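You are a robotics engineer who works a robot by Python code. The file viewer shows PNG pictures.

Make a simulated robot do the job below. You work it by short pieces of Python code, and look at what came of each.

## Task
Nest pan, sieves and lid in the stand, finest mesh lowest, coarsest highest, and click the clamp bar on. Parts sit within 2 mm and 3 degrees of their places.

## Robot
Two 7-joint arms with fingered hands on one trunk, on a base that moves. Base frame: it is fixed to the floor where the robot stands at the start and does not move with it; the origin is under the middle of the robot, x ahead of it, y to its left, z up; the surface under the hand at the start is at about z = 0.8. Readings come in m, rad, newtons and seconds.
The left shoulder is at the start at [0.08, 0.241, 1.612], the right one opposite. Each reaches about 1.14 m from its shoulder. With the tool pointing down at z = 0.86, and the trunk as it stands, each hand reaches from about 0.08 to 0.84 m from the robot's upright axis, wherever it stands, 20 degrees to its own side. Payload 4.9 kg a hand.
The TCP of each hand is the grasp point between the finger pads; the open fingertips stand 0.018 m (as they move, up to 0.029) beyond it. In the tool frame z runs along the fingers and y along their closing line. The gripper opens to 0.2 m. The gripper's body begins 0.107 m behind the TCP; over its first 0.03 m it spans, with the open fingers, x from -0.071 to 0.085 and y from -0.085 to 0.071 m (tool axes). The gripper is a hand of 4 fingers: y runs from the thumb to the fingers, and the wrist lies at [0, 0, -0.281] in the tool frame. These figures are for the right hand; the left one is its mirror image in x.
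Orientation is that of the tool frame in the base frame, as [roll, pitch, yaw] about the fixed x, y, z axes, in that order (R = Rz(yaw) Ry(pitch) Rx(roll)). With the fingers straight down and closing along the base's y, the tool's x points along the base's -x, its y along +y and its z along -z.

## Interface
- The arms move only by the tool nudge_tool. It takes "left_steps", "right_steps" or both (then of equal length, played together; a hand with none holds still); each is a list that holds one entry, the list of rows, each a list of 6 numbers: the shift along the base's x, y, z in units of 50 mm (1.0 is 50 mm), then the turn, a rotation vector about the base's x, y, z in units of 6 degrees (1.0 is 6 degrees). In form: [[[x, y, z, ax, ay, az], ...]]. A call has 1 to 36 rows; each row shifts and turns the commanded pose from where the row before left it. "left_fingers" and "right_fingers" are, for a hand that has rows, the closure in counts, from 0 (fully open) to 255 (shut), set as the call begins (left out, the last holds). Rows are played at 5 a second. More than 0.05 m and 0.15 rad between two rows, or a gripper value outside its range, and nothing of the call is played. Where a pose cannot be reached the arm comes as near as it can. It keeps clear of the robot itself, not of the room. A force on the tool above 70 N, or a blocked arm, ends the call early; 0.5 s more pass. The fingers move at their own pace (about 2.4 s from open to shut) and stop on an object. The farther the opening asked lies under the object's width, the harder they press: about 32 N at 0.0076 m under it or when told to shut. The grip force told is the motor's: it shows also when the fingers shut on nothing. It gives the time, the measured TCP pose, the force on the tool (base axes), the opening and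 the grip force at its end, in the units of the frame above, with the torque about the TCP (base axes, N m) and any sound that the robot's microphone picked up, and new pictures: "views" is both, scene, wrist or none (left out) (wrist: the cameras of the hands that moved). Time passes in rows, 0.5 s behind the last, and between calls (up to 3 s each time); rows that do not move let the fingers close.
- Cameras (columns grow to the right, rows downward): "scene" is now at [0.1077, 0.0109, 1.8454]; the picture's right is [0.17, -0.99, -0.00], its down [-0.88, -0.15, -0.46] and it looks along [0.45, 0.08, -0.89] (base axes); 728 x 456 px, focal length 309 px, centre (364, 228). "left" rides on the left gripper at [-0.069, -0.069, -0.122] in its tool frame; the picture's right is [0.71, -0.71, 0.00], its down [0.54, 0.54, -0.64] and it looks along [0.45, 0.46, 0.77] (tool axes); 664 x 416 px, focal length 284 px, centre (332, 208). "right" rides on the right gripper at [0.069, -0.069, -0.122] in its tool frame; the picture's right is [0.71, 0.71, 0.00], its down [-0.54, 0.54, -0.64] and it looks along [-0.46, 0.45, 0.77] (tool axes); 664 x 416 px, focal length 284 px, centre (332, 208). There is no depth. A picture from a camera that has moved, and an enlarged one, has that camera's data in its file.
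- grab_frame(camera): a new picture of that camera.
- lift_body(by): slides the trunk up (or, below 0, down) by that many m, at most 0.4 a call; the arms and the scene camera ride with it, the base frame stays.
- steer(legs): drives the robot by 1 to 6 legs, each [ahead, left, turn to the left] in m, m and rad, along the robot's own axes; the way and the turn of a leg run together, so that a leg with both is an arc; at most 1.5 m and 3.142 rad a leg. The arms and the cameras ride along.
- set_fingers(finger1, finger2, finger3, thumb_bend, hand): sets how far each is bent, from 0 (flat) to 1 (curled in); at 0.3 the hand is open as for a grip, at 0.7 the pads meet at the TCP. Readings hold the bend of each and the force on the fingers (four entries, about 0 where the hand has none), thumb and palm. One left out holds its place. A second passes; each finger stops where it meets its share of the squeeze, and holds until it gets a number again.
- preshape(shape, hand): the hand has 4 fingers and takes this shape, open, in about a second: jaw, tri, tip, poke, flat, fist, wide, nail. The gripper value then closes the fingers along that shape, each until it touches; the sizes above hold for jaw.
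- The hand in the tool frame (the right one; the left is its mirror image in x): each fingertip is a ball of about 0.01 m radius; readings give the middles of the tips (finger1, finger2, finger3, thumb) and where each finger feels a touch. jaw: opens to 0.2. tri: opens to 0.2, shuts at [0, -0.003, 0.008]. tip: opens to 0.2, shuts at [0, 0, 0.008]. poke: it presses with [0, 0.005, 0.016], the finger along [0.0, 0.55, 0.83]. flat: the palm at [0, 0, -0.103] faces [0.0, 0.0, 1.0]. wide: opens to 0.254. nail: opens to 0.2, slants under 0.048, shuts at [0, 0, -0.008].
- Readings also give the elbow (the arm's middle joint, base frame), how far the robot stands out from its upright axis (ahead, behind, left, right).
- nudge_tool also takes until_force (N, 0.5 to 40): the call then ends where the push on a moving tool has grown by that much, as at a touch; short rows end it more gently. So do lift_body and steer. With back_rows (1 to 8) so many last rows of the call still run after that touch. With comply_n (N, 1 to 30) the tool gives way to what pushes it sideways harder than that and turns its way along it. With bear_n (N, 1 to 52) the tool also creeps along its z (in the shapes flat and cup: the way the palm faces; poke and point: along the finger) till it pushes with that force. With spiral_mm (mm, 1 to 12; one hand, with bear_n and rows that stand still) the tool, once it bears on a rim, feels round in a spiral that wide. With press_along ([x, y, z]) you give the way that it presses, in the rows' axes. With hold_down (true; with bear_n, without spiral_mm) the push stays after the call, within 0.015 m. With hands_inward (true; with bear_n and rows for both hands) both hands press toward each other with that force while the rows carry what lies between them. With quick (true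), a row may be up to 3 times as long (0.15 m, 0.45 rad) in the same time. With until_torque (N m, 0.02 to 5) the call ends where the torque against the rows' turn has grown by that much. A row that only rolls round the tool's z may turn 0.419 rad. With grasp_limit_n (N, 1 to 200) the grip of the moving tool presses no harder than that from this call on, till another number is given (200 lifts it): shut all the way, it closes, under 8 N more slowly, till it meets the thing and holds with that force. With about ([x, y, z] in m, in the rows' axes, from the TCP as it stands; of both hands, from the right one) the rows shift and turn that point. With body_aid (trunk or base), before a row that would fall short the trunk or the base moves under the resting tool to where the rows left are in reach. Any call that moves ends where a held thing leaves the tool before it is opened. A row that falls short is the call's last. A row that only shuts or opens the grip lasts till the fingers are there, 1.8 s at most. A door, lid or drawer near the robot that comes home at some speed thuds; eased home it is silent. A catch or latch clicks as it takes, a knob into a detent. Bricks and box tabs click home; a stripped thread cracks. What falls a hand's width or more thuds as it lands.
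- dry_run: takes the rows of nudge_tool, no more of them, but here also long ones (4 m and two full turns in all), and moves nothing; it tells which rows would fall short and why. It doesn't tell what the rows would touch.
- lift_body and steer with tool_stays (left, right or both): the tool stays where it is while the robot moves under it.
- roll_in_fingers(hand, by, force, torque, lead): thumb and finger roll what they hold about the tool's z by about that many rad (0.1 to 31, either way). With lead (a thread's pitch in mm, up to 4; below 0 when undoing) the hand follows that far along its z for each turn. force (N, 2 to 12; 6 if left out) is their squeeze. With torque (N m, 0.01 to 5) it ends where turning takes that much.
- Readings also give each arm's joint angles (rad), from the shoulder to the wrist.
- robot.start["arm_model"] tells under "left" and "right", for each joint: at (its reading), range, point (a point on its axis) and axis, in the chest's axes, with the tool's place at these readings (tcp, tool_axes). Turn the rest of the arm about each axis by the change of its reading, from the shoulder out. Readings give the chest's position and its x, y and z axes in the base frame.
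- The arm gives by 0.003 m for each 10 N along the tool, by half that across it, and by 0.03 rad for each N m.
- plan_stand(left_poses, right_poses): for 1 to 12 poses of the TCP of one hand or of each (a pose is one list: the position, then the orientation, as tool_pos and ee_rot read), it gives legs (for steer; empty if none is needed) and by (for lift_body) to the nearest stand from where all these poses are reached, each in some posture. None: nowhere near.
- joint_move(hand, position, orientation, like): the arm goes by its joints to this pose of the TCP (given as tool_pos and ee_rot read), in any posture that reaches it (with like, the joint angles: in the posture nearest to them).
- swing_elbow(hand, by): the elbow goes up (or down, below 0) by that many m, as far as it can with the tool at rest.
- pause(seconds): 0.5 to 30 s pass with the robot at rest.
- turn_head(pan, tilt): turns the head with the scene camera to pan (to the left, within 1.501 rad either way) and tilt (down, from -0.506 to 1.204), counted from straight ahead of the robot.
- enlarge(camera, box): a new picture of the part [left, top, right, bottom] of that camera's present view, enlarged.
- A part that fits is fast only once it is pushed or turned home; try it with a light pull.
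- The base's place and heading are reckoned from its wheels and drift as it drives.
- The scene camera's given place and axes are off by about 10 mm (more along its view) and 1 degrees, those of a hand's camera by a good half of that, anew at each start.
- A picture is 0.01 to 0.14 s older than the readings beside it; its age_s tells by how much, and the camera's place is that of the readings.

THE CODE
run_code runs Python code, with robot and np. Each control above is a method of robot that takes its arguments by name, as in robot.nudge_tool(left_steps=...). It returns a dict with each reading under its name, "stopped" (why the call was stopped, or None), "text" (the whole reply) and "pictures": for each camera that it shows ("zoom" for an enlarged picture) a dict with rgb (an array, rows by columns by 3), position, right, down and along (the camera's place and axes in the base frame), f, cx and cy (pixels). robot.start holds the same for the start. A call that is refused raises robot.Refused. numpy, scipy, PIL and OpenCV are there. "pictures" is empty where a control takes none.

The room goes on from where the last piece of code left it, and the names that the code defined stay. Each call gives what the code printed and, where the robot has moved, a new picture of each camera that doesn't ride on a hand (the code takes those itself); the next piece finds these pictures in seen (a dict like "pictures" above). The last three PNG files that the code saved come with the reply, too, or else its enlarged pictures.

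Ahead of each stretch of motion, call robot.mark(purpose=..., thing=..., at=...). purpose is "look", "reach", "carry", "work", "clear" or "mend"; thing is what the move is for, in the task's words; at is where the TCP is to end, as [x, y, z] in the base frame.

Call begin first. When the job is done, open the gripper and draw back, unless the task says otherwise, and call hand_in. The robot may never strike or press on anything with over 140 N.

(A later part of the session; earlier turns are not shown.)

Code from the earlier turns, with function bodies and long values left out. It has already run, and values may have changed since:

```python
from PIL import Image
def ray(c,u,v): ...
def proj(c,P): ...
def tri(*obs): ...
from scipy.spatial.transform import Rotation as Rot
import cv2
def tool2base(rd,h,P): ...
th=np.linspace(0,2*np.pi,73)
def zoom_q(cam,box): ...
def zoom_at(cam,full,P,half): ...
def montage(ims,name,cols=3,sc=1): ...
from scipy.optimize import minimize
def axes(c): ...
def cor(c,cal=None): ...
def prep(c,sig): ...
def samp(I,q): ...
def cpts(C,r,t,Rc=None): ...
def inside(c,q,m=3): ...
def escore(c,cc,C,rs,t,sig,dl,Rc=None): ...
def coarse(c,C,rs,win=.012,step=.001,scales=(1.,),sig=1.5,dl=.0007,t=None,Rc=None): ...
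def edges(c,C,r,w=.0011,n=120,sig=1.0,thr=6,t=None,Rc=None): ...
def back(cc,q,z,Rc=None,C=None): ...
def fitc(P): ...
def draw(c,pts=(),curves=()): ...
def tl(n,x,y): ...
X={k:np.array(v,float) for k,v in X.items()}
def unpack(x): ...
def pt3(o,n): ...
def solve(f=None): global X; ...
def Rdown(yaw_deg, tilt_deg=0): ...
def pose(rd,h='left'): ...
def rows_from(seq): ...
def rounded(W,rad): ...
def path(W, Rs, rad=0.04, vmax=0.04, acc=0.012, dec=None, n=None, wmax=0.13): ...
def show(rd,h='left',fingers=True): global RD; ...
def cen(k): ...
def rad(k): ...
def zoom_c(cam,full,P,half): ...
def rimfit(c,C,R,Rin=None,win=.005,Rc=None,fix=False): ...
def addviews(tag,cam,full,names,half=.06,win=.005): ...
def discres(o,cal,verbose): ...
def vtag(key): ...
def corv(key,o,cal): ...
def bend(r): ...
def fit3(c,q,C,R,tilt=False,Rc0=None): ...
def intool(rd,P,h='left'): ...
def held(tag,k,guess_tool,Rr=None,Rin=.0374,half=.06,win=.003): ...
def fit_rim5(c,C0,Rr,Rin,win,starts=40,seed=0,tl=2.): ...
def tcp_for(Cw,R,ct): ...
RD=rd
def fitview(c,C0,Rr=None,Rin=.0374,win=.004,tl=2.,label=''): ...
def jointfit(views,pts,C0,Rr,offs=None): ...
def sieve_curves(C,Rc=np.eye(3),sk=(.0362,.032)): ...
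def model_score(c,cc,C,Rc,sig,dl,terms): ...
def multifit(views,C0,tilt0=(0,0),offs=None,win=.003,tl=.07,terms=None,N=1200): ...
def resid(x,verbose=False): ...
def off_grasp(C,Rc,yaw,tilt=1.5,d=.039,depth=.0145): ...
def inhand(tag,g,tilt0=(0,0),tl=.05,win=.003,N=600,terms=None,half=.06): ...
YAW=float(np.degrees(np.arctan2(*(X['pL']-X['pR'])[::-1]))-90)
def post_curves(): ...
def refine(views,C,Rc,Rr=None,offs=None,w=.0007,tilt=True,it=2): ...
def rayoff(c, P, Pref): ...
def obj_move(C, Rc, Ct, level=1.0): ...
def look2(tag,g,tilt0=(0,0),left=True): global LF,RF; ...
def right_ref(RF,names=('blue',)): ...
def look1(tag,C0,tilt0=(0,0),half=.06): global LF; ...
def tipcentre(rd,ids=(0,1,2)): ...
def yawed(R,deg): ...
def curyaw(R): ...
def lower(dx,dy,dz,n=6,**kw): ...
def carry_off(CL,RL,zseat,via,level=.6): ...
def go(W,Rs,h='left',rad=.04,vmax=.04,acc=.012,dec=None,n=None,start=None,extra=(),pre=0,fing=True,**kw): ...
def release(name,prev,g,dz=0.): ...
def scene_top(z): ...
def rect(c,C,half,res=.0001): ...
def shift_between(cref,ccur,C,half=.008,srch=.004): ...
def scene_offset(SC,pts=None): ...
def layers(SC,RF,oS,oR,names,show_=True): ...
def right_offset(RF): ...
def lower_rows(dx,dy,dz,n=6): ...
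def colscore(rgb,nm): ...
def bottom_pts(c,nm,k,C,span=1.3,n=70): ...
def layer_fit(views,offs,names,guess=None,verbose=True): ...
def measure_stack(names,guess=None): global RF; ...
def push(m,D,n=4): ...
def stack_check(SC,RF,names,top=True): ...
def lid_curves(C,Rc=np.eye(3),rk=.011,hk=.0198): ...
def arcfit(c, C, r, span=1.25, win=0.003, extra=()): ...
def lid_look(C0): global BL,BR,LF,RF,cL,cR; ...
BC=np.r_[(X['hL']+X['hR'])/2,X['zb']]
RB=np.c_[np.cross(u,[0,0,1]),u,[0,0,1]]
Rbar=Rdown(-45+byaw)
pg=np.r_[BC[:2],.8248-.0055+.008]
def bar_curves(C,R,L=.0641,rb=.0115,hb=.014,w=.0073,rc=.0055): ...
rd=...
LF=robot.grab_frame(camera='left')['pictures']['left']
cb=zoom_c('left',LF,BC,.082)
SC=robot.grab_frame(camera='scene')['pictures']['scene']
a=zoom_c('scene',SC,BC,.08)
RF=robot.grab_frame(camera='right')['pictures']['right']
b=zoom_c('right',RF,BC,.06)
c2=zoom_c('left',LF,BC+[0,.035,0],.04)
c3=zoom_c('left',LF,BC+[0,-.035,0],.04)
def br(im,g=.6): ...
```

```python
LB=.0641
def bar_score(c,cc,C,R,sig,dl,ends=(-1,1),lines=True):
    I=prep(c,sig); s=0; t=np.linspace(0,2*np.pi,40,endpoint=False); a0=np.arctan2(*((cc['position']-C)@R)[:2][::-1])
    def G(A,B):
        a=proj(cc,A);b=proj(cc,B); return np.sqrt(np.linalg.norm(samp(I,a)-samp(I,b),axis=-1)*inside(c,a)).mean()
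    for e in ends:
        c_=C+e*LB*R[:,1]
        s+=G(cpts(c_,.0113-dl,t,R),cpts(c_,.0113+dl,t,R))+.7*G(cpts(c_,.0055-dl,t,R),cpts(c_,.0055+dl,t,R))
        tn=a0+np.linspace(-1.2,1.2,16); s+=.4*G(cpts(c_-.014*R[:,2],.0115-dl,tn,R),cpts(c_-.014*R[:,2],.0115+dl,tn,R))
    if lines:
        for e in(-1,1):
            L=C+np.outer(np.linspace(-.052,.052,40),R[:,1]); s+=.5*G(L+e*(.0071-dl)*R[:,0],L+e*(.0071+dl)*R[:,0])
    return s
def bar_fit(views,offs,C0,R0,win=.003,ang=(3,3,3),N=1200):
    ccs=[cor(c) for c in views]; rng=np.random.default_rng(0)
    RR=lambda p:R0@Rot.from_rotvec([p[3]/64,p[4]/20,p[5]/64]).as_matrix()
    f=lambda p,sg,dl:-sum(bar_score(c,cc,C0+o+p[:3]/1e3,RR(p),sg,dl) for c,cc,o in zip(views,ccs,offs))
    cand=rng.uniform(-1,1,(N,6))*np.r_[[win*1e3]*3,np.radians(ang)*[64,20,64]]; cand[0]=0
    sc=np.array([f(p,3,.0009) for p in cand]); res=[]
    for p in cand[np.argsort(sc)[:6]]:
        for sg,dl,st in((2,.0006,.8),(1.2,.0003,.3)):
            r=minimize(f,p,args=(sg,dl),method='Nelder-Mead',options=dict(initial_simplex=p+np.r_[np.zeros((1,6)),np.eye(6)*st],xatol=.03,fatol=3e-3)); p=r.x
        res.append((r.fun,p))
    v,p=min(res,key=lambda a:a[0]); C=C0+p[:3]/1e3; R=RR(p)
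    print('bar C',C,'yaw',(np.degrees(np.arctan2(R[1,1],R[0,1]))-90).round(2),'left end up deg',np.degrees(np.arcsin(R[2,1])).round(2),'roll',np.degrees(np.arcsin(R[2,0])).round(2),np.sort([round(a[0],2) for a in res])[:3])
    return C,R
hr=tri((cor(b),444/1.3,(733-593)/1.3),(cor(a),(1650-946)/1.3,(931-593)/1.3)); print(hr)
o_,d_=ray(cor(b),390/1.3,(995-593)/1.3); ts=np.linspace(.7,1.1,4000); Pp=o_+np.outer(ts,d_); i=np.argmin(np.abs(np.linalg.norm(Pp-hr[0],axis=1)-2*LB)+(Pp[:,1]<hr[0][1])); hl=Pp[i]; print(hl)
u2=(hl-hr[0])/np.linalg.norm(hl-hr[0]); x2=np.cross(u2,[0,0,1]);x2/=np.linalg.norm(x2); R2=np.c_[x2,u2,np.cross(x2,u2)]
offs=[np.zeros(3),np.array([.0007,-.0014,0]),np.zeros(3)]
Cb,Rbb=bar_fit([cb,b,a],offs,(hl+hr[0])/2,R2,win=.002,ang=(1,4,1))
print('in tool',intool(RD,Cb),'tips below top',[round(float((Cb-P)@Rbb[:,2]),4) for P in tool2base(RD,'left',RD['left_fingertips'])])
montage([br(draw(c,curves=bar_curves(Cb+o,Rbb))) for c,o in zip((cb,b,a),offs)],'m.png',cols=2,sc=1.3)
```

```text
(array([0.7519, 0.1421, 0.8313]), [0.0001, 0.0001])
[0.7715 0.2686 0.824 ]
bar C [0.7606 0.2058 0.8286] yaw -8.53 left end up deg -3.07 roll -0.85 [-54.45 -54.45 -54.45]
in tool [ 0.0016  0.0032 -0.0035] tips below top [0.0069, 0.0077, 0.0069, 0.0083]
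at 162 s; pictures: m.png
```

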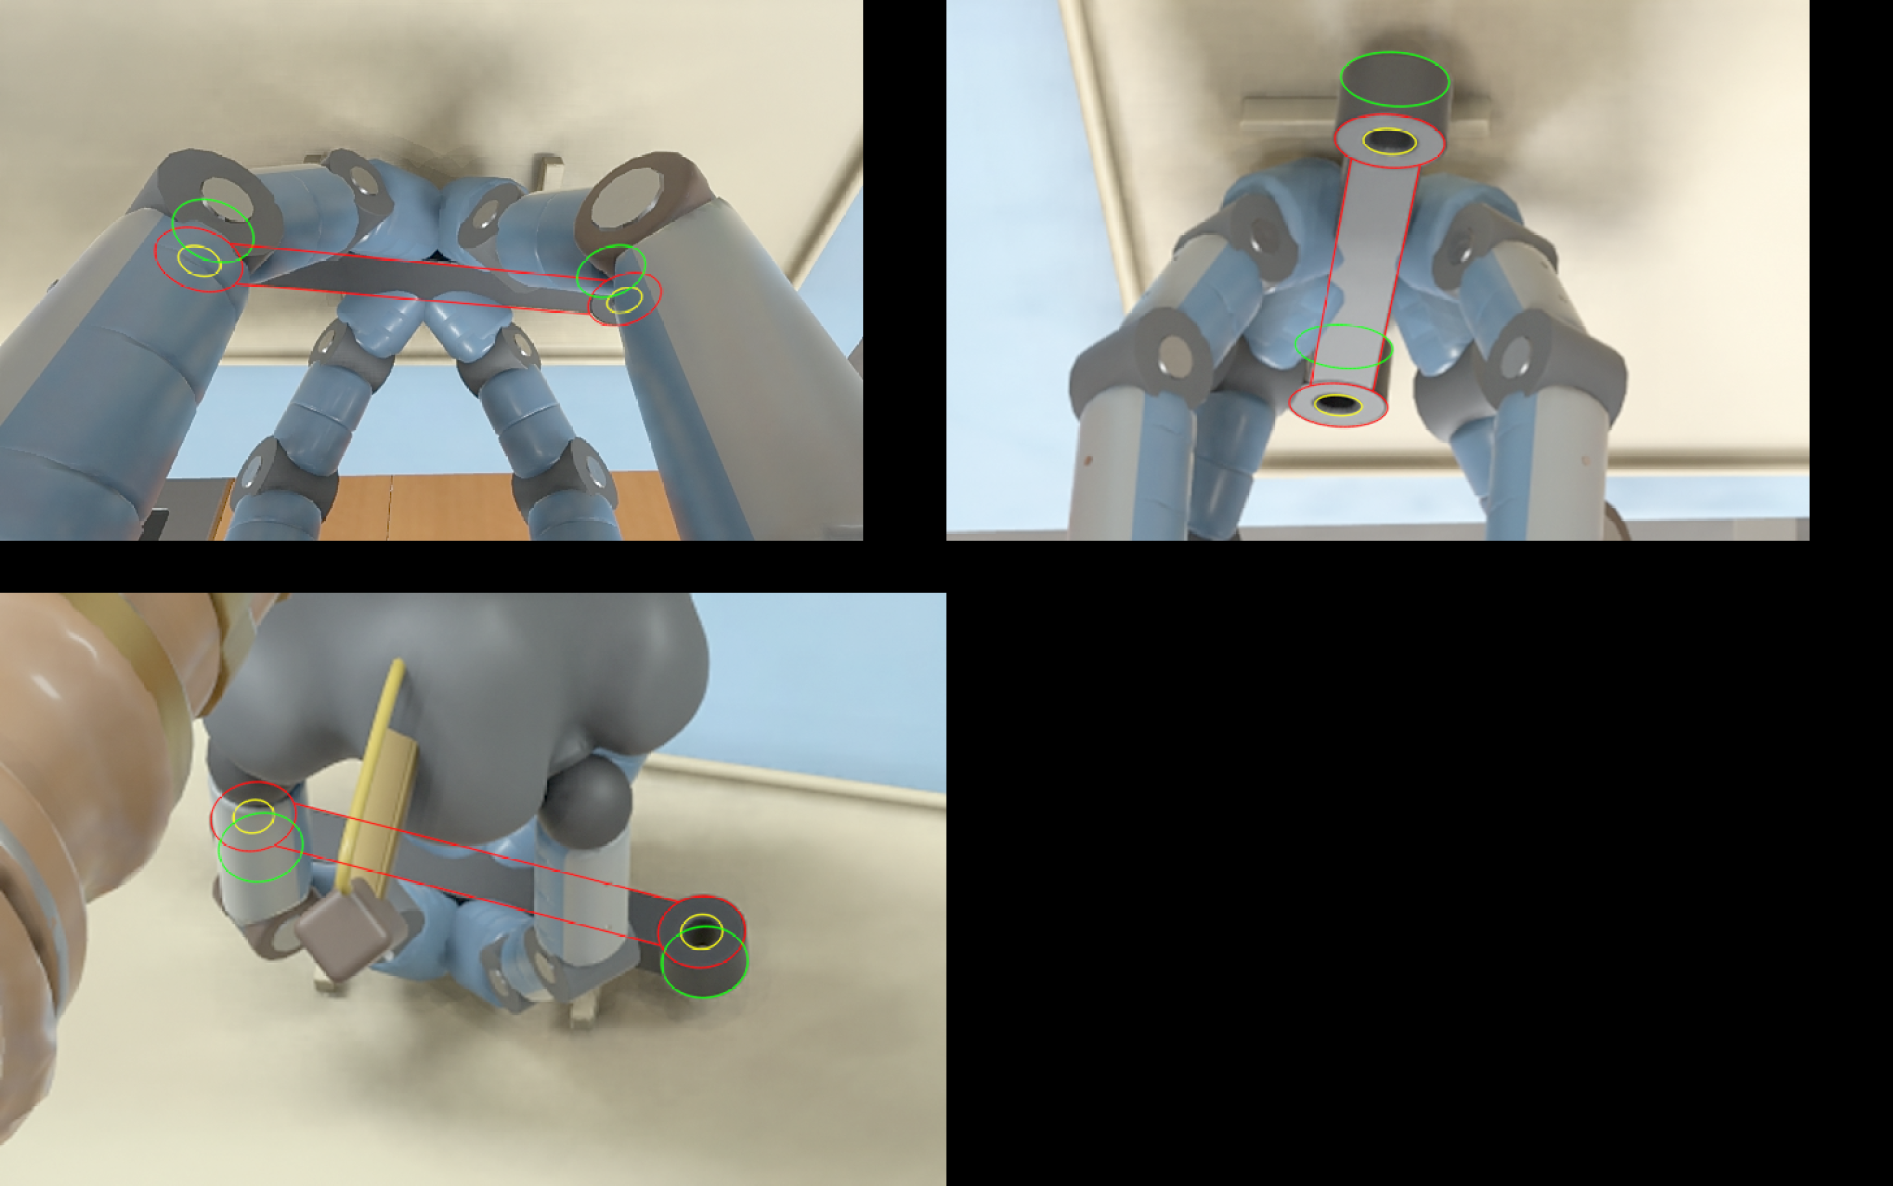

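```python
SC=robot.grab_frame(camera='scene')['pictures']['scene']
RF=robot.grab_frame(camera='right')['pictures']['right']
LF=robot.grab_frame(camera='left')['pictures']['left']
vs=[zoom_c('scene',SC,Cb,.1),zoom_c('right',RF,Cb,.1),zoom_c('left',LF,Cb,.1)]
ims=[br(draw(v,curves=bar_curves(Cb+o,Rbb))) for v,o in zip(vs,[np.zeros(3),np.array([.0007,-.0014,0]),np.zeros(3)])]
montage(ims+[br(SC['rgb']),br(RF['rgb']),br(LF['rgb'])],'m.png',3)
```

```text
at 162 s; pictures: none, as the robot has not moved
```

View /workdir/runs/start0/m.png

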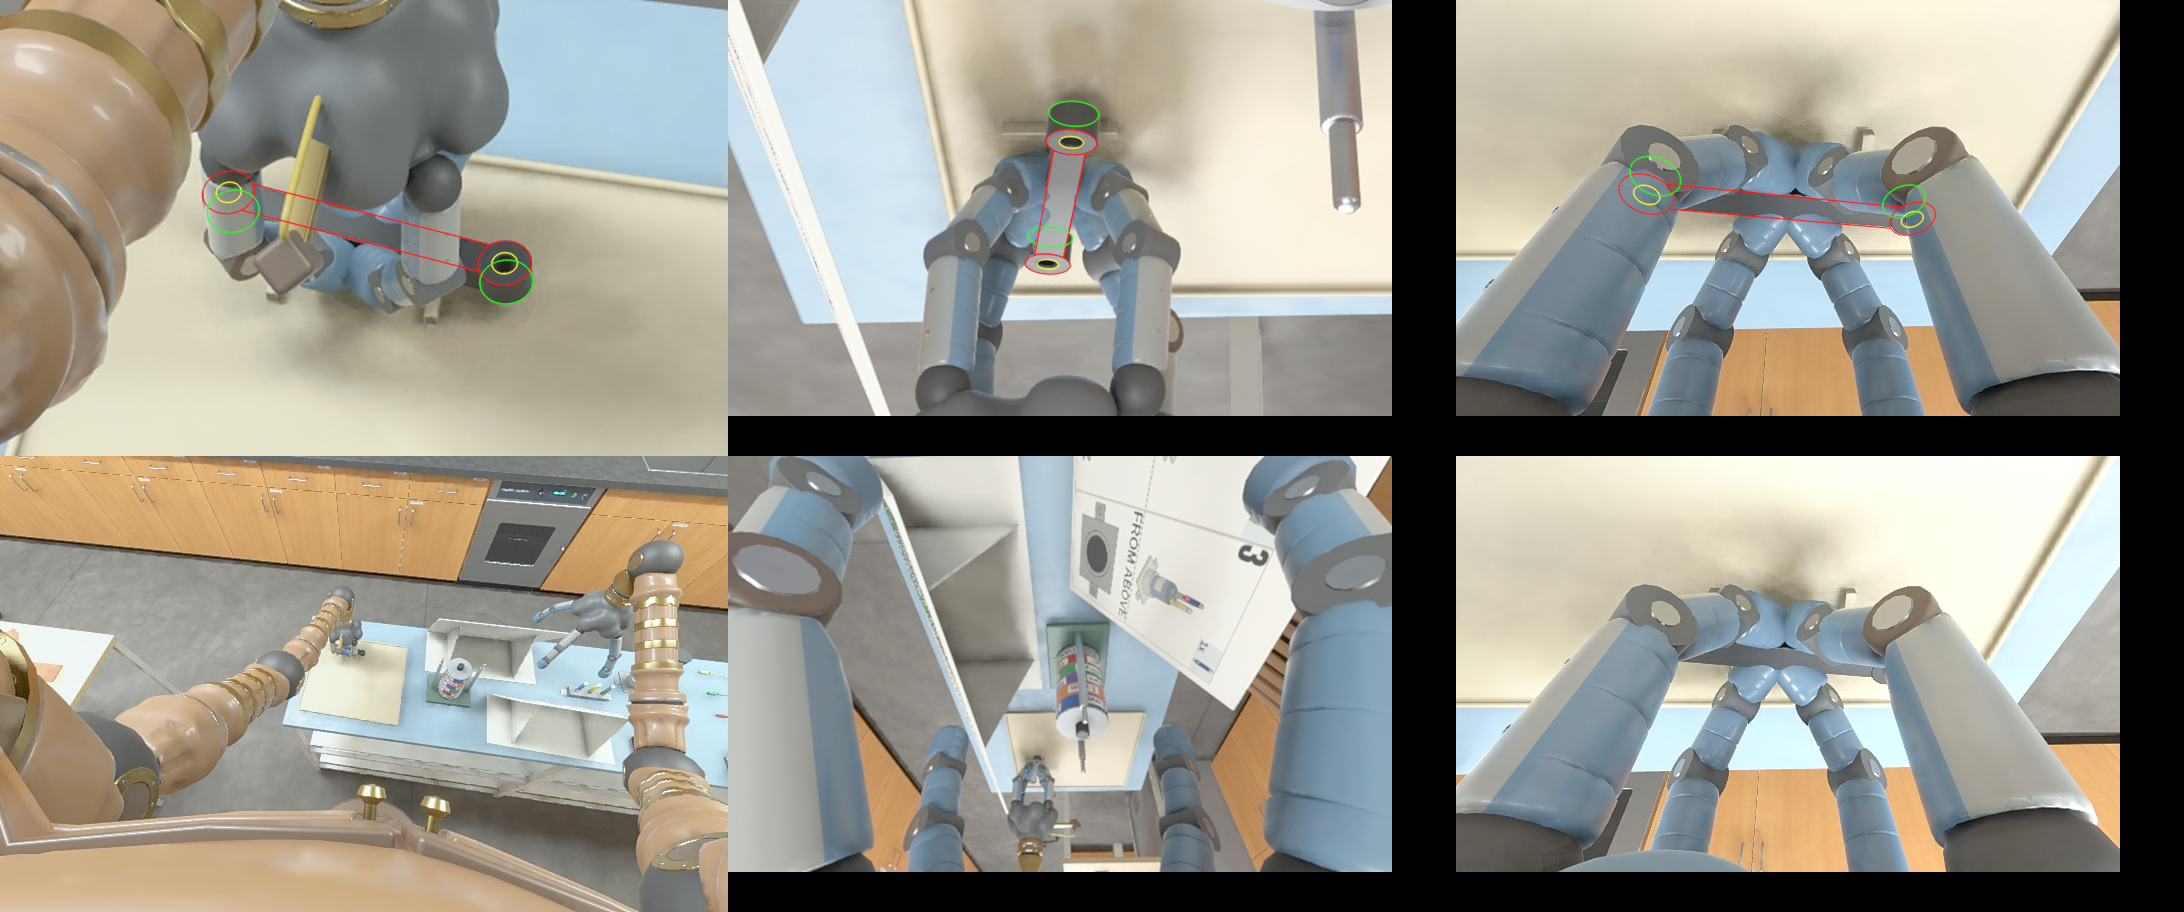

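```python
p,R=pose(RD)
RBT=Rot.from_rotvec([0,0,np.radians(YAW)]).as_matrix() if abs(YAW)>.2 else Rot.from_rotvec([0,0,YAW]).as_matrix()
print(YAW,RBT)
Q=RBT@Rbb.T; Rt=Q@R
CB_T=intool(RD,Cb); RB_T=R.T@Rbb
hov=np.r_[X['ring'],1.039]-Rt@CB_T
W=[p+[0,0,.07],np.array([.66,.0,1.062]),np.r_[hov[:2],1.062],hov]
print(W,np.degrees(Rot.from_matrix(Q).as_rotvec()))
seq=path([p]+W,[R,R,Rt,Rt,Rt],rad=.05,vmax=.036,acc=.009,dec=.006)
for s_ in seq: print(s_[0].round(4))
print(robot.dry_run(left_steps=[rows_from(seq)])['text'])
```

```text
1.759414745688602 [[ 0.9995 -0.0307  0.    ]
 [ 0.0307  0.9995  0.    ]
 [ 0.      0.      1.    ]]
[array([0.7572, 0.2069, 0.8951]), array([0.66 , 0.   , 1.062]), array([ 0.651 , -0.2017,  1.062 ]), array([ 0.651 , -0.2017,  1.0354])] [ 3.0164 -1.0341 10.3101]
[0.7572 0.2069 0.8251]
[0.7572 0.2069 0.8294]
[0.7572 0.2069 0.8422]
[0.7566 0.2055 0.8635]
[0.7525 0.1969 0.8917]
[0.7431 0.177  0.9188]
[0.7312 0.1515 0.9398]
[0.7191 0.1259 0.9605]
[0.7071 0.1002 0.9812]
[0.695  0.0746 1.0019]
[0.683  0.0489 1.0226]
[0.6713 0.0225 1.0424]
[ 0.6627 -0.0085  1.0562]
[ 0.6582 -0.0427  1.0618]
[ 0.6565 -0.0778  1.062 ]
[ 0.655  -0.1128  1.062 ]
[ 0.6536 -0.1441  1.062 ]
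[ 0.6524 -0.1697  1.061 ]
[ 0.6515 -0.1889  1.0558]
[ 0.6511 -0.1993  1.0465]
[ 0.651  -0.2016  1.0383]
[ 0.651  -0.2017  1.0354]
every row is in reach
left fingertips at the last pose, as now bent (base frame): [[0.64, -0.208, 1.033], [0.665, -0.207, 1.032], [0.665, -0.192, 1.033], [0.639, -0.193, 1.031]]
at 162 s; pictures: scene
```

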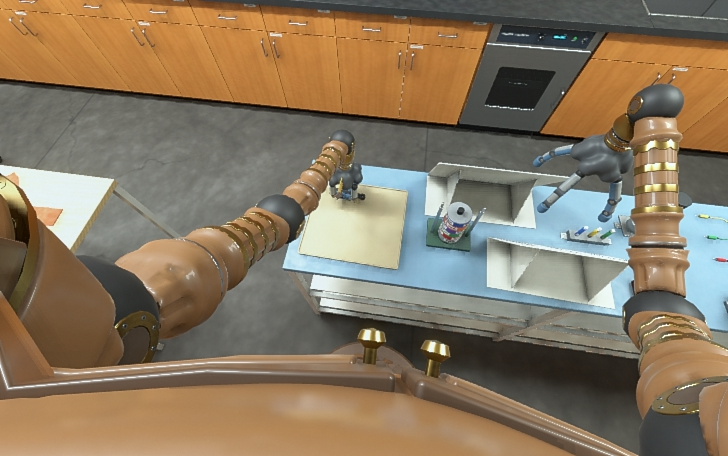

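```python
hov[0]=.653
W=[p+[0,0,.07],np.array([.66,.0,1.062]),np.r_[hov[:2],1.062],hov]
robot.mark(purpose='carry',thing='clamp bar',at=[float(hov[0]),float(hov[1]),1.003])
rd=go(W,[R,Rt,Rt,Rt],rad=.05,vmax=.036,acc=.009,dec=.006,extra=[[0]*6]*2)
p,R=pose(RD); Cb=p+R@CB_T; Rbb=R@RB_T
SC=robot.grab_frame(camera='scene')['pictures']['scene']
RF=robot.grab_frame(camera='right')['pictures']['right']
LF=robot.grab_frame(camera='left')['pictures']['left']
vs=[zoom_c('scene',SC,Cb-[0,0,.02],.1),zoom_c('right',RF,Cb-[0,0.02,.02],.07),zoom_c('left',LF,Cb-[0,0,.02],.1)]
ims=[br(draw(v,curves=bar_curves(Cb+o,Rbb))) for v,o in zip(vs,[np.zeros(3),np.array([.0007,-.0014,0]),np.zeros(3)])]
montage(ims+[br(v['rgb']) for v in vs],'m.png',3)
```

```text
t 166.6 stopped None pos [ 0.6532 -0.2031  1.036 ] yaw -33.95 z axis [ 0.0079  0.0574 -0.9983] F [0.0, 0.4, 0.1] T [-0.02, -0.01, 0.0]
  open 0.0235 grip 27.5 bend [0.71, 0.69, 0.69, 0.66] ff [30.7, 34.4, 35.8, 0.0, 32.9, 0.1] tips [[-0.0134, -0.0026, 0.0024], [0.004, 0.0153, 0.0045], [0.0162, 0.0034, 0.0043], [0.0003, -0.0153, 0.005]]
  > left_mean force: [-0.01, -0.3, -0.56]
  > left_touch: [[-0.0091, 0.0012, 0.0046], [0.0021, 0.0132, 0.0052], [0.0148, 0.0024, 0.0063], [0.0043, -0.0095, 0.0053]]
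  > right_mean force: [-0.09, 0.09, 0.03]
  rows 23 err mm [ 0.2 -1.4  0.6]
at 167 s; pictures: scene
```

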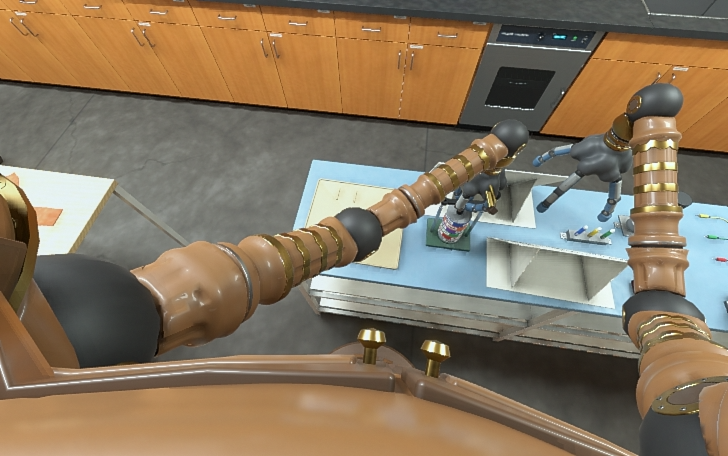

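View /workdir/runs/start0/m.png

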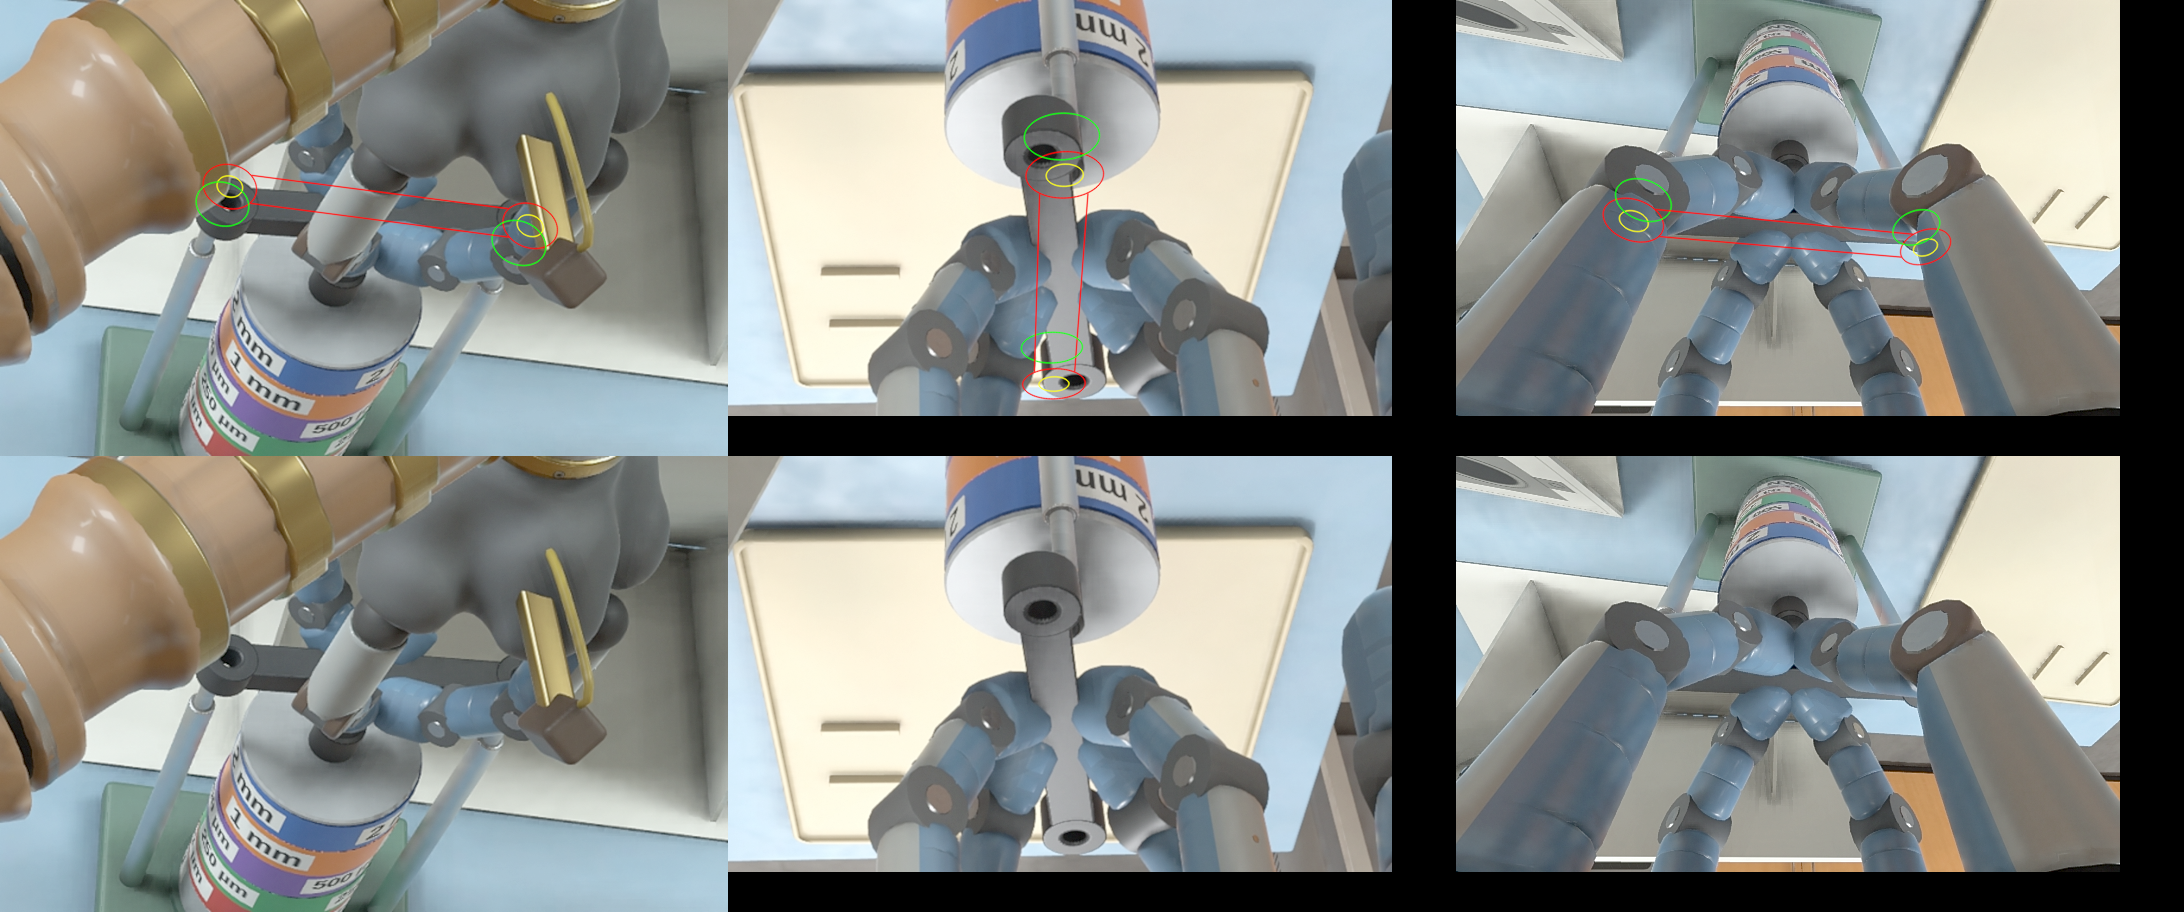

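```python
oRn,im0=right_offset(RF)
OR=np.array([.0007,-.0014,0]); OS=np.array([-.0001,.00025,0])
R0=Rot.from_rotvec([0,0,np.radians(8)]).as_matrix()@Rbb
Cb,Rbb=bar_fit(vs[:2],[OS,OR],Cb-[0,0,.002],R0,win=.004,ang=(4,4,4),N=3000)
print(intool(RD,Cb))
def pin_curves(o):
    cur=[]
    for k in('pL','pR'):
        cur+=[(cpts(np.r_[X[k],.992]+o,.006,th,np.eye(3)),(0,255,255)),(cpts(np.r_[X[k],1.0145]+o,.0035,th,np.eye(3)),(0,255,255))]
    return cur
ims=[br(draw(v,curves=bar_curves(Cb+o,Rbb)+pin_curves(o))) for v,o in zip(vs,[OS,OR,np.zeros(3)])]
montage(ims,'m.png',3)
```

```text
right ring arc [ 0.515  -1.3964] 78 0.08947672903560772
bar C [ 0.6564 -0.2046  1.0362] yaw 7.82 left end up deg 3.33 roll 1.64 [-46.25 -46.22 -46.21]
[ 0.0006  0.0034 -0.0003]
at 167 s; pictures: none, as the robot has not moved
```

View /workdir/runs/start0/m.png

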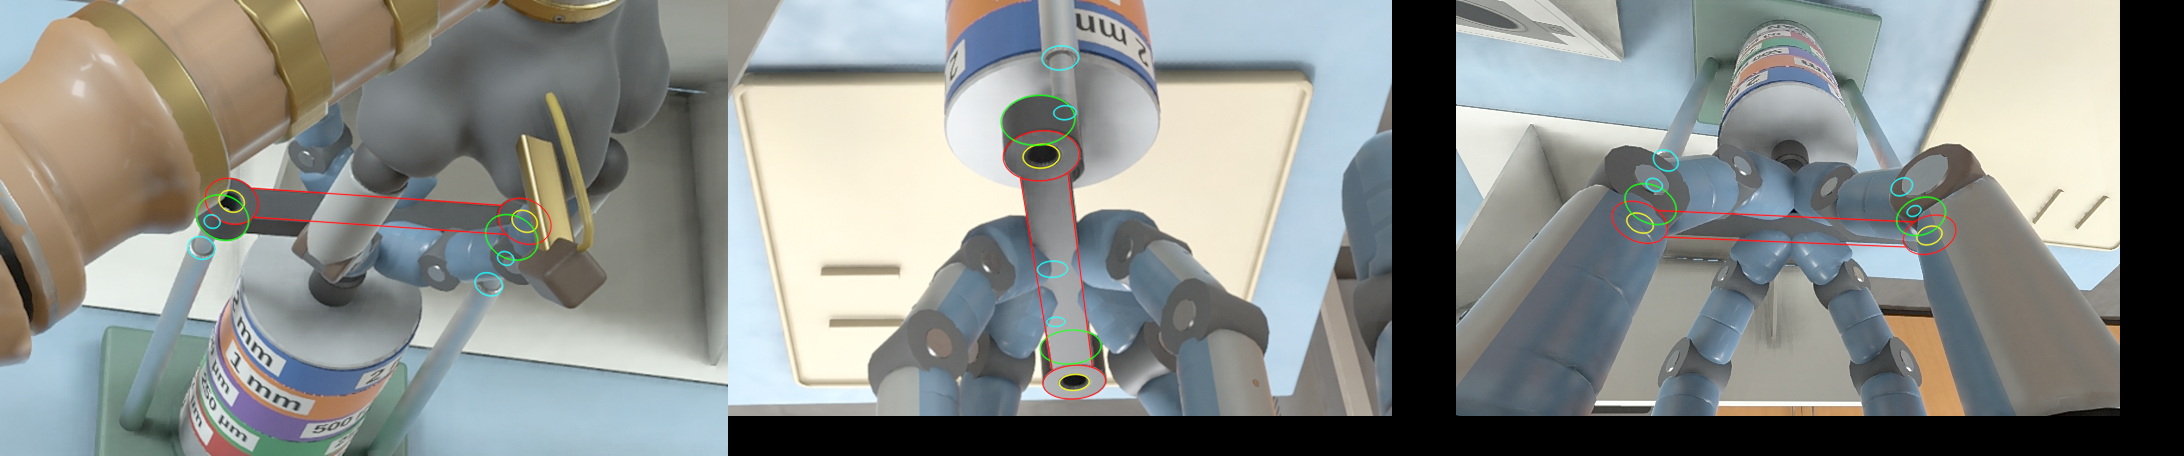

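```python
def bar_now(C0,R0,win=.002,ang=(2,2,2),N=800,name='m.png'):
    global SC,RF,vs
    SC=robot.grab_frame(camera='scene')['pictures']['scene']
    RF=robot.grab_frame(camera='right')['pictures']['right']
    vs=[zoom_c('scene',SC,C0-[0,0,.01],.09),zoom_c('right',RF,C0-[0,0.02,.015],.06)]
    C,R=bar_fit(vs,[OS,OR],C0,R0,win=win,ang=ang,N=N)
    print('  in tool',intool(RD,C),np.degrees(Rot.from_matrix(pose(RD)[1]@RB_T@R.T).as_rotvec()).round(2))
    for s_,k in((1,'pL'),(-1,'pR')):
        h_=C+s_*LB*R[:,1]-.014*R[:,2]; print('  ',k,'hole bottom - pin mm',((h_[:2]-X[k])*1e3).round(2),'z',h_[2].round(4))
    montage([br(draw(v,curves=bar_curves(C+o,R)+pin_curves(o))) for v,o in zip(vs,[OS,OR])]+[br(v['rgb']) for v in vs],name,2)
    return C,R
RB_T=pose(RD)[1].T@Rbb
show(robot.pause(seconds=1.0))
Cb,Rbb=bar_now(Cb,Rbb)
```

```text
t 167.6 stopped None pos [ 0.6532 -0.2032  1.036 ] yaw -33.95 z axis [ 0.0079  0.0574 -0.9983] F [-0.2, 0.1, -0.1] T [-0.01, 0.0, 0.0]
  open 0.0237 grip 27.2 bend [0.71, 0.69, 0.69, 0.66] ff [30.4, 34.5, 35.5, 0.0, 33.1, 0.0] tips [[-0.0134, -0.0026, 0.0024], [0.004, 0.0153, 0.0045], [0.0162, 0.0034, 0.0043], [0.0003, -0.0153, 0.005]]
  > left_mean force: [-0.12, 0.29, -0.53]
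  > left_touch: [[-0.009, 0.0011, 0.0046], [0.002, 0.013, 0.0058], [0.0147, 0.0021, 0.0063], [0.004, -0.0102, 0.0048]]
  > right_mean force: [0.09, -0.04, 0.04]
bar C [ 0.6563 -0.2051  1.0364] yaw 7.67 left end up deg 3.12 roll 1.17 [-45.21 -45.1  -45.1 ]
  in tool [ 0.0002  0.0036 -0.0005] [ 0.27 -0.44  0.12]
   pL hole bottom - pin mm [-4.72 -2.89] z 1.0259
   pR hole bottom - pin mm [ 8.43 -1.79] z 1.0189
at 168 s; pictures: scene, m.png
```

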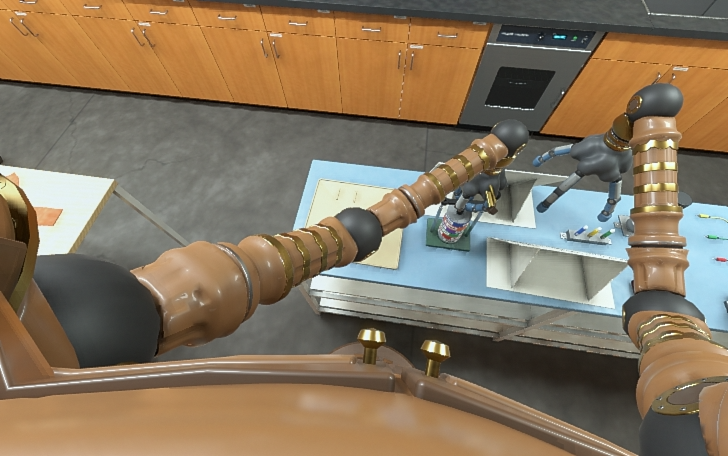

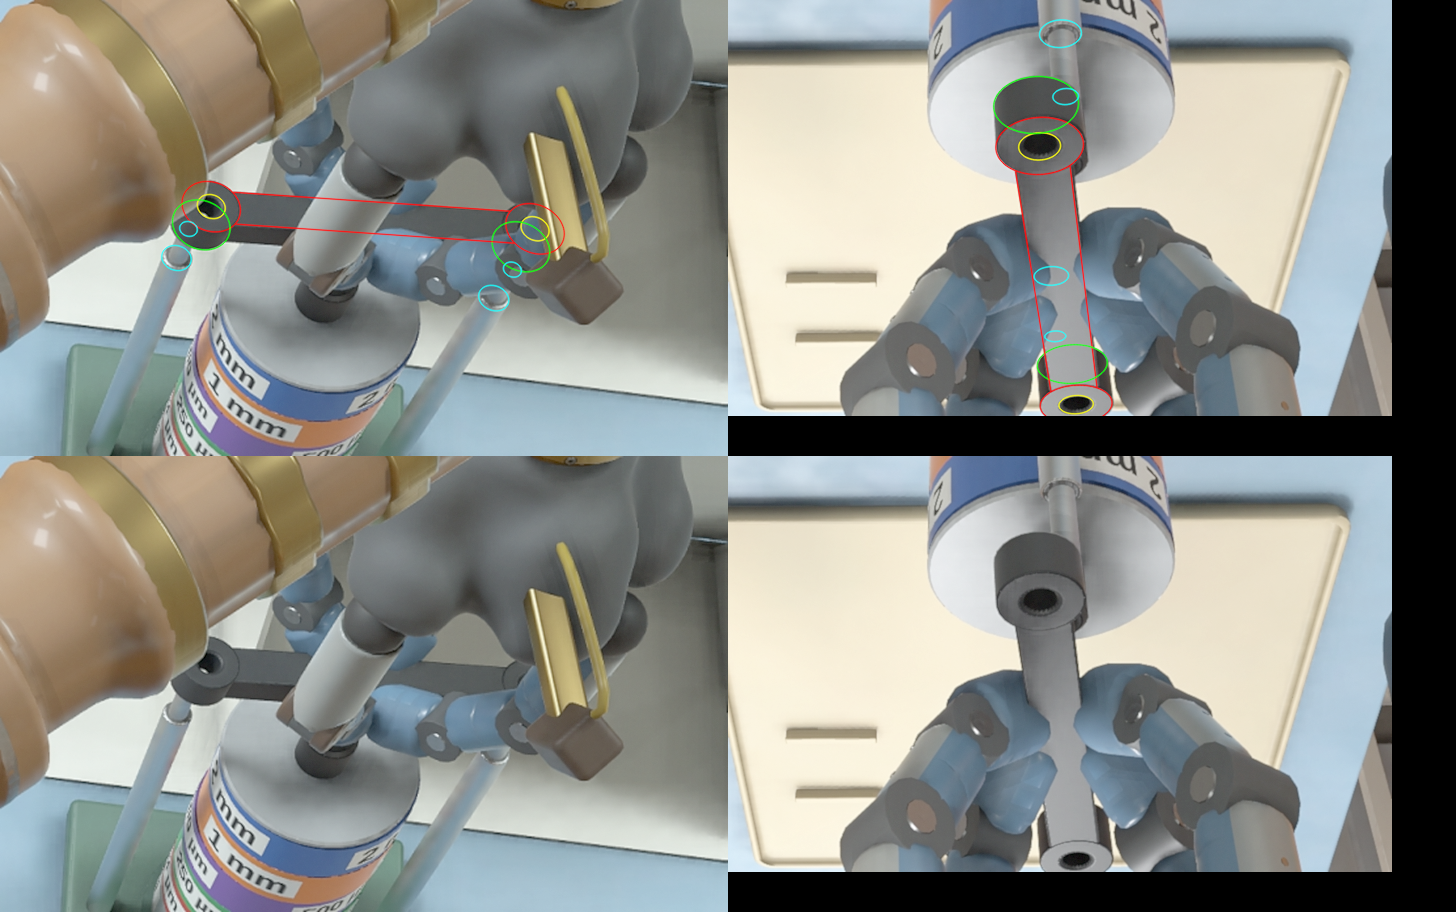

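```python
MID=(X['pL']+X['pR'])/2
def bar_to(C,Rb,Ct,n=4,gain=1.,still=2,**kw):
    p,R=pose(RD); Q=Rot.from_rotvec(gain*Rot.from_matrix(RBT@Rb.T).as_rotvec()).as_matrix()
    pt=np.array(Ct)+Q@(p-C); d=(pt-p)/.05; w=Rot.from_matrix(Q).as_rotvec()/np.radians(6)
    fr=np.diff(.5-.5*np.cos(np.linspace(0,np.pi,n+1)))
    rows=[[float(x) for x in np.r_[d,w]*f] for f in fr]+[[0.]*6]*still
    print('shift mm',(d*50).round(2),'turn',(w*6).round(2))
    return show(robot.nudge_tool(left_steps=[rows],**kw))
CB_T=intool(RD,Cb); RB_T=pose(RD)[1].T@Rbb
bar_to(Cb,Rbb,np.r_[MID,1.0345])
p,R=pose(RD)
Cb,Rbb=bar_now(p+R@CB_T,R@RB_T,win=.003,N=1500)
```

```text
shift mm [-1.48  3.42 -1.96] turn [-3.21  0.92 -5.88]
t 169.3 stopped None pos [ 0.6526 -0.1983  1.0346] yaw -39.47 z axis [-0.007   0.0019 -1.    ] F [0.0, -0.4, -0.7] T [0.02, 0.04, -0.01]
  open 0.0244 grip 27.7 bend [0.71, 0.69, 0.69, 0.66] ff [31.2, 34.3, 34.8, 0.1, 31.7, 0.0] tips [[-0.0134, -0.0026, 0.0024], [0.004, 0.0153, 0.0045], [0.0162, 0.0034, 0.0043], [-0.0002, -0.0158, 0.0036]]
  > left_mean force: [-0.17, 0.3, -0.61]
  > left_touch: [[-0.0085, 0.0011, 0.0048], [0.0021, 0.013, 0.0065], [0.0133, 0.0018, 0.006], [0.0031, -0.0104, 0.0042]]
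  > right_mean force: [-0.18, 0.25, 0.13]
bar C [ 0.6553 -0.2011  1.0342] yaw 1.78 left end up deg 0.35 roll 0.27 [-46.55 -46.5  -46.38]
  in tool [-0.0004  0.0038  0.0003] [-0.32  0.36  0.38]
   pL hole bottom - pin mm [0.69 1.04] z 1.0206
   pR hole bottom - pin mm [0.75 0.86] z 1.0199
at 169 s; pictures: scene, m.png
```

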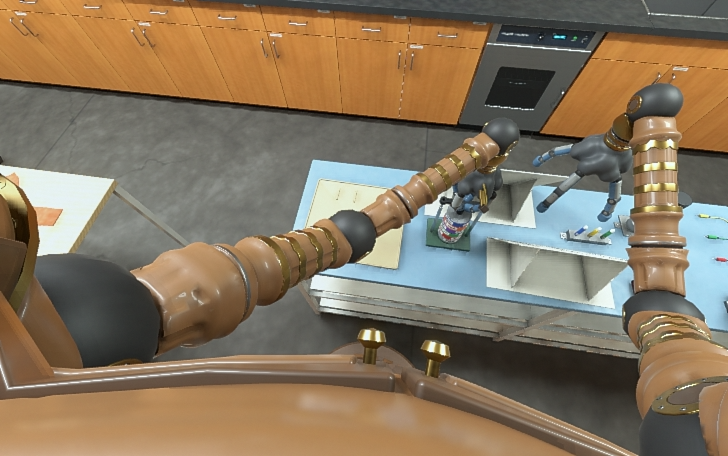

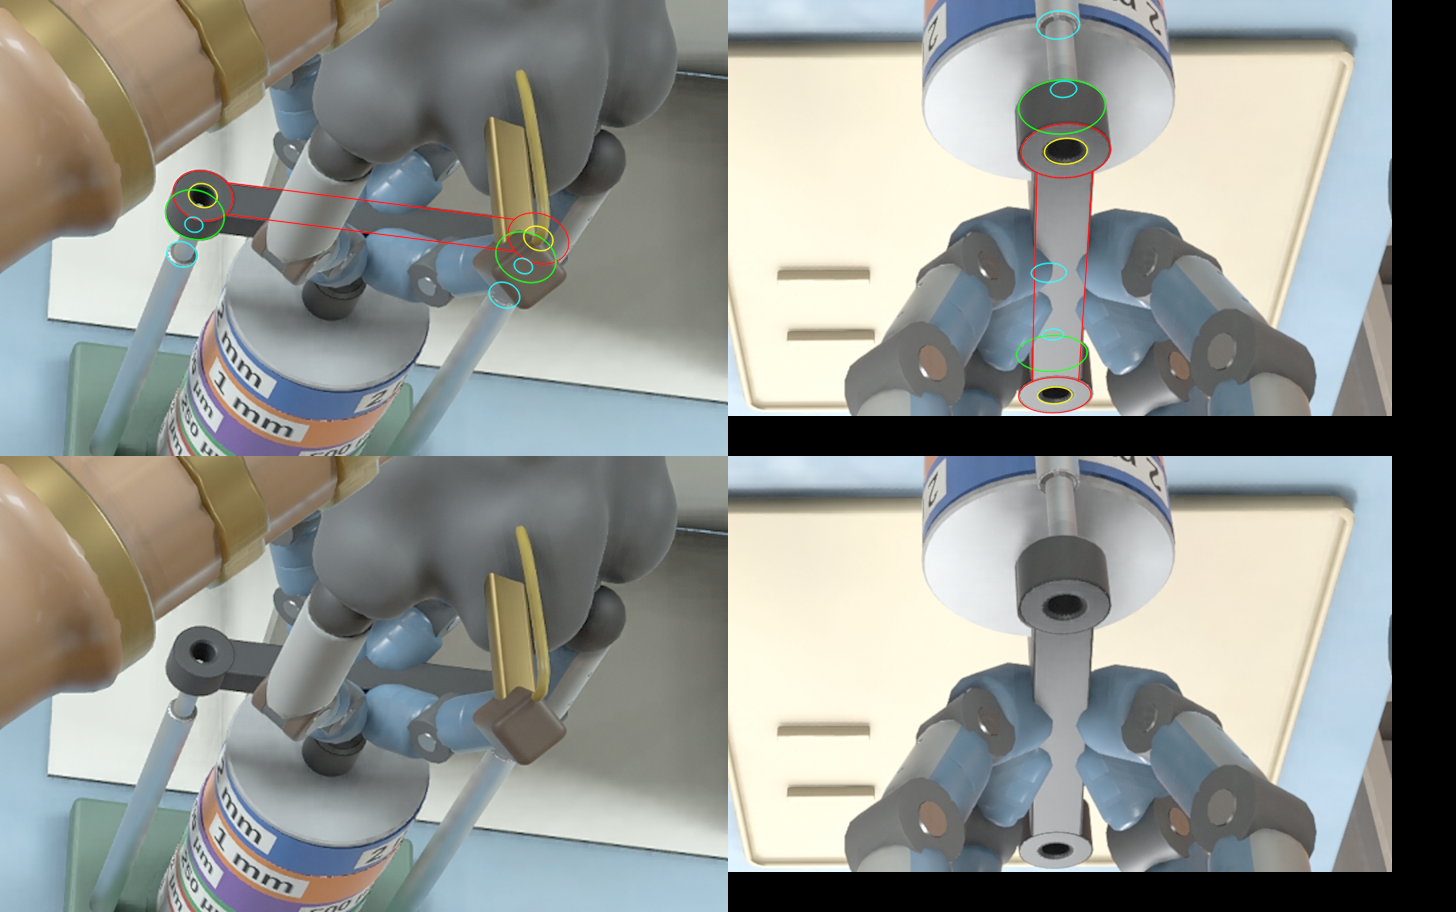

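```python
CB_T=intool(RD,Cb); RB_T=pose(RD)[1].T@Rbb
rows=lower_rows(-.0007,-.0009,-.021,n=9)
show(robot.nudge_tool(left_steps=[rows+[[0.]*6]*2],until_force=6))
p,R=pose(RD)
Cb,Rbb=bar_now(p+R@CB_T,R@RB_T,win=.003,N=1500)
```

```text
t 172.0 stopped None pos [ 0.6518 -0.1995  1.0116] yaw -39.47 z axis [-0.007   0.0019 -1.    ] F [0.7, -2.3, 0.1] T [0.01, 0.03, 0.0]
  open 0.0238 grip 27.7 bend [0.71, 0.69, 0.69, 0.66] ff [31.0, 34.4, 36.2, 0.0, 31.5, 0.0] tips [[-0.0131, -0.004, 0.0029], [0.004, 0.0153, 0.0045], [0.0162, 0.0034, 0.0043], [0.0001, -0.0147, 0.0043]]
  > left_mean force: [0.57, -0.32, -0.26]
  > left_touch: [[-0.0086, 0.0006, 0.0053], [0.002, 0.0126, 0.0065], [0.0141, 0.0019, 0.0062], [0.0035, -0.0101, 0.0047]]
  > right_mean force: [-0.09, 0.38, -0.01]
bar C [ 0.654  -0.2018  1.0119] yaw 1.82 left end up deg 0.44 roll 0.9 [-39.29 -39.24 -37.68]
  in tool [-0.0004  0.0032 -0.0003] [-0.11  0.62 -0.03]
   pL hole bottom - pin mm [-0.47  0.31] z 0.9984
   pR hole bottom - pin mm [-0.33  0.13] z 0.9974
at 172 s; pictures: scene, m.png
```

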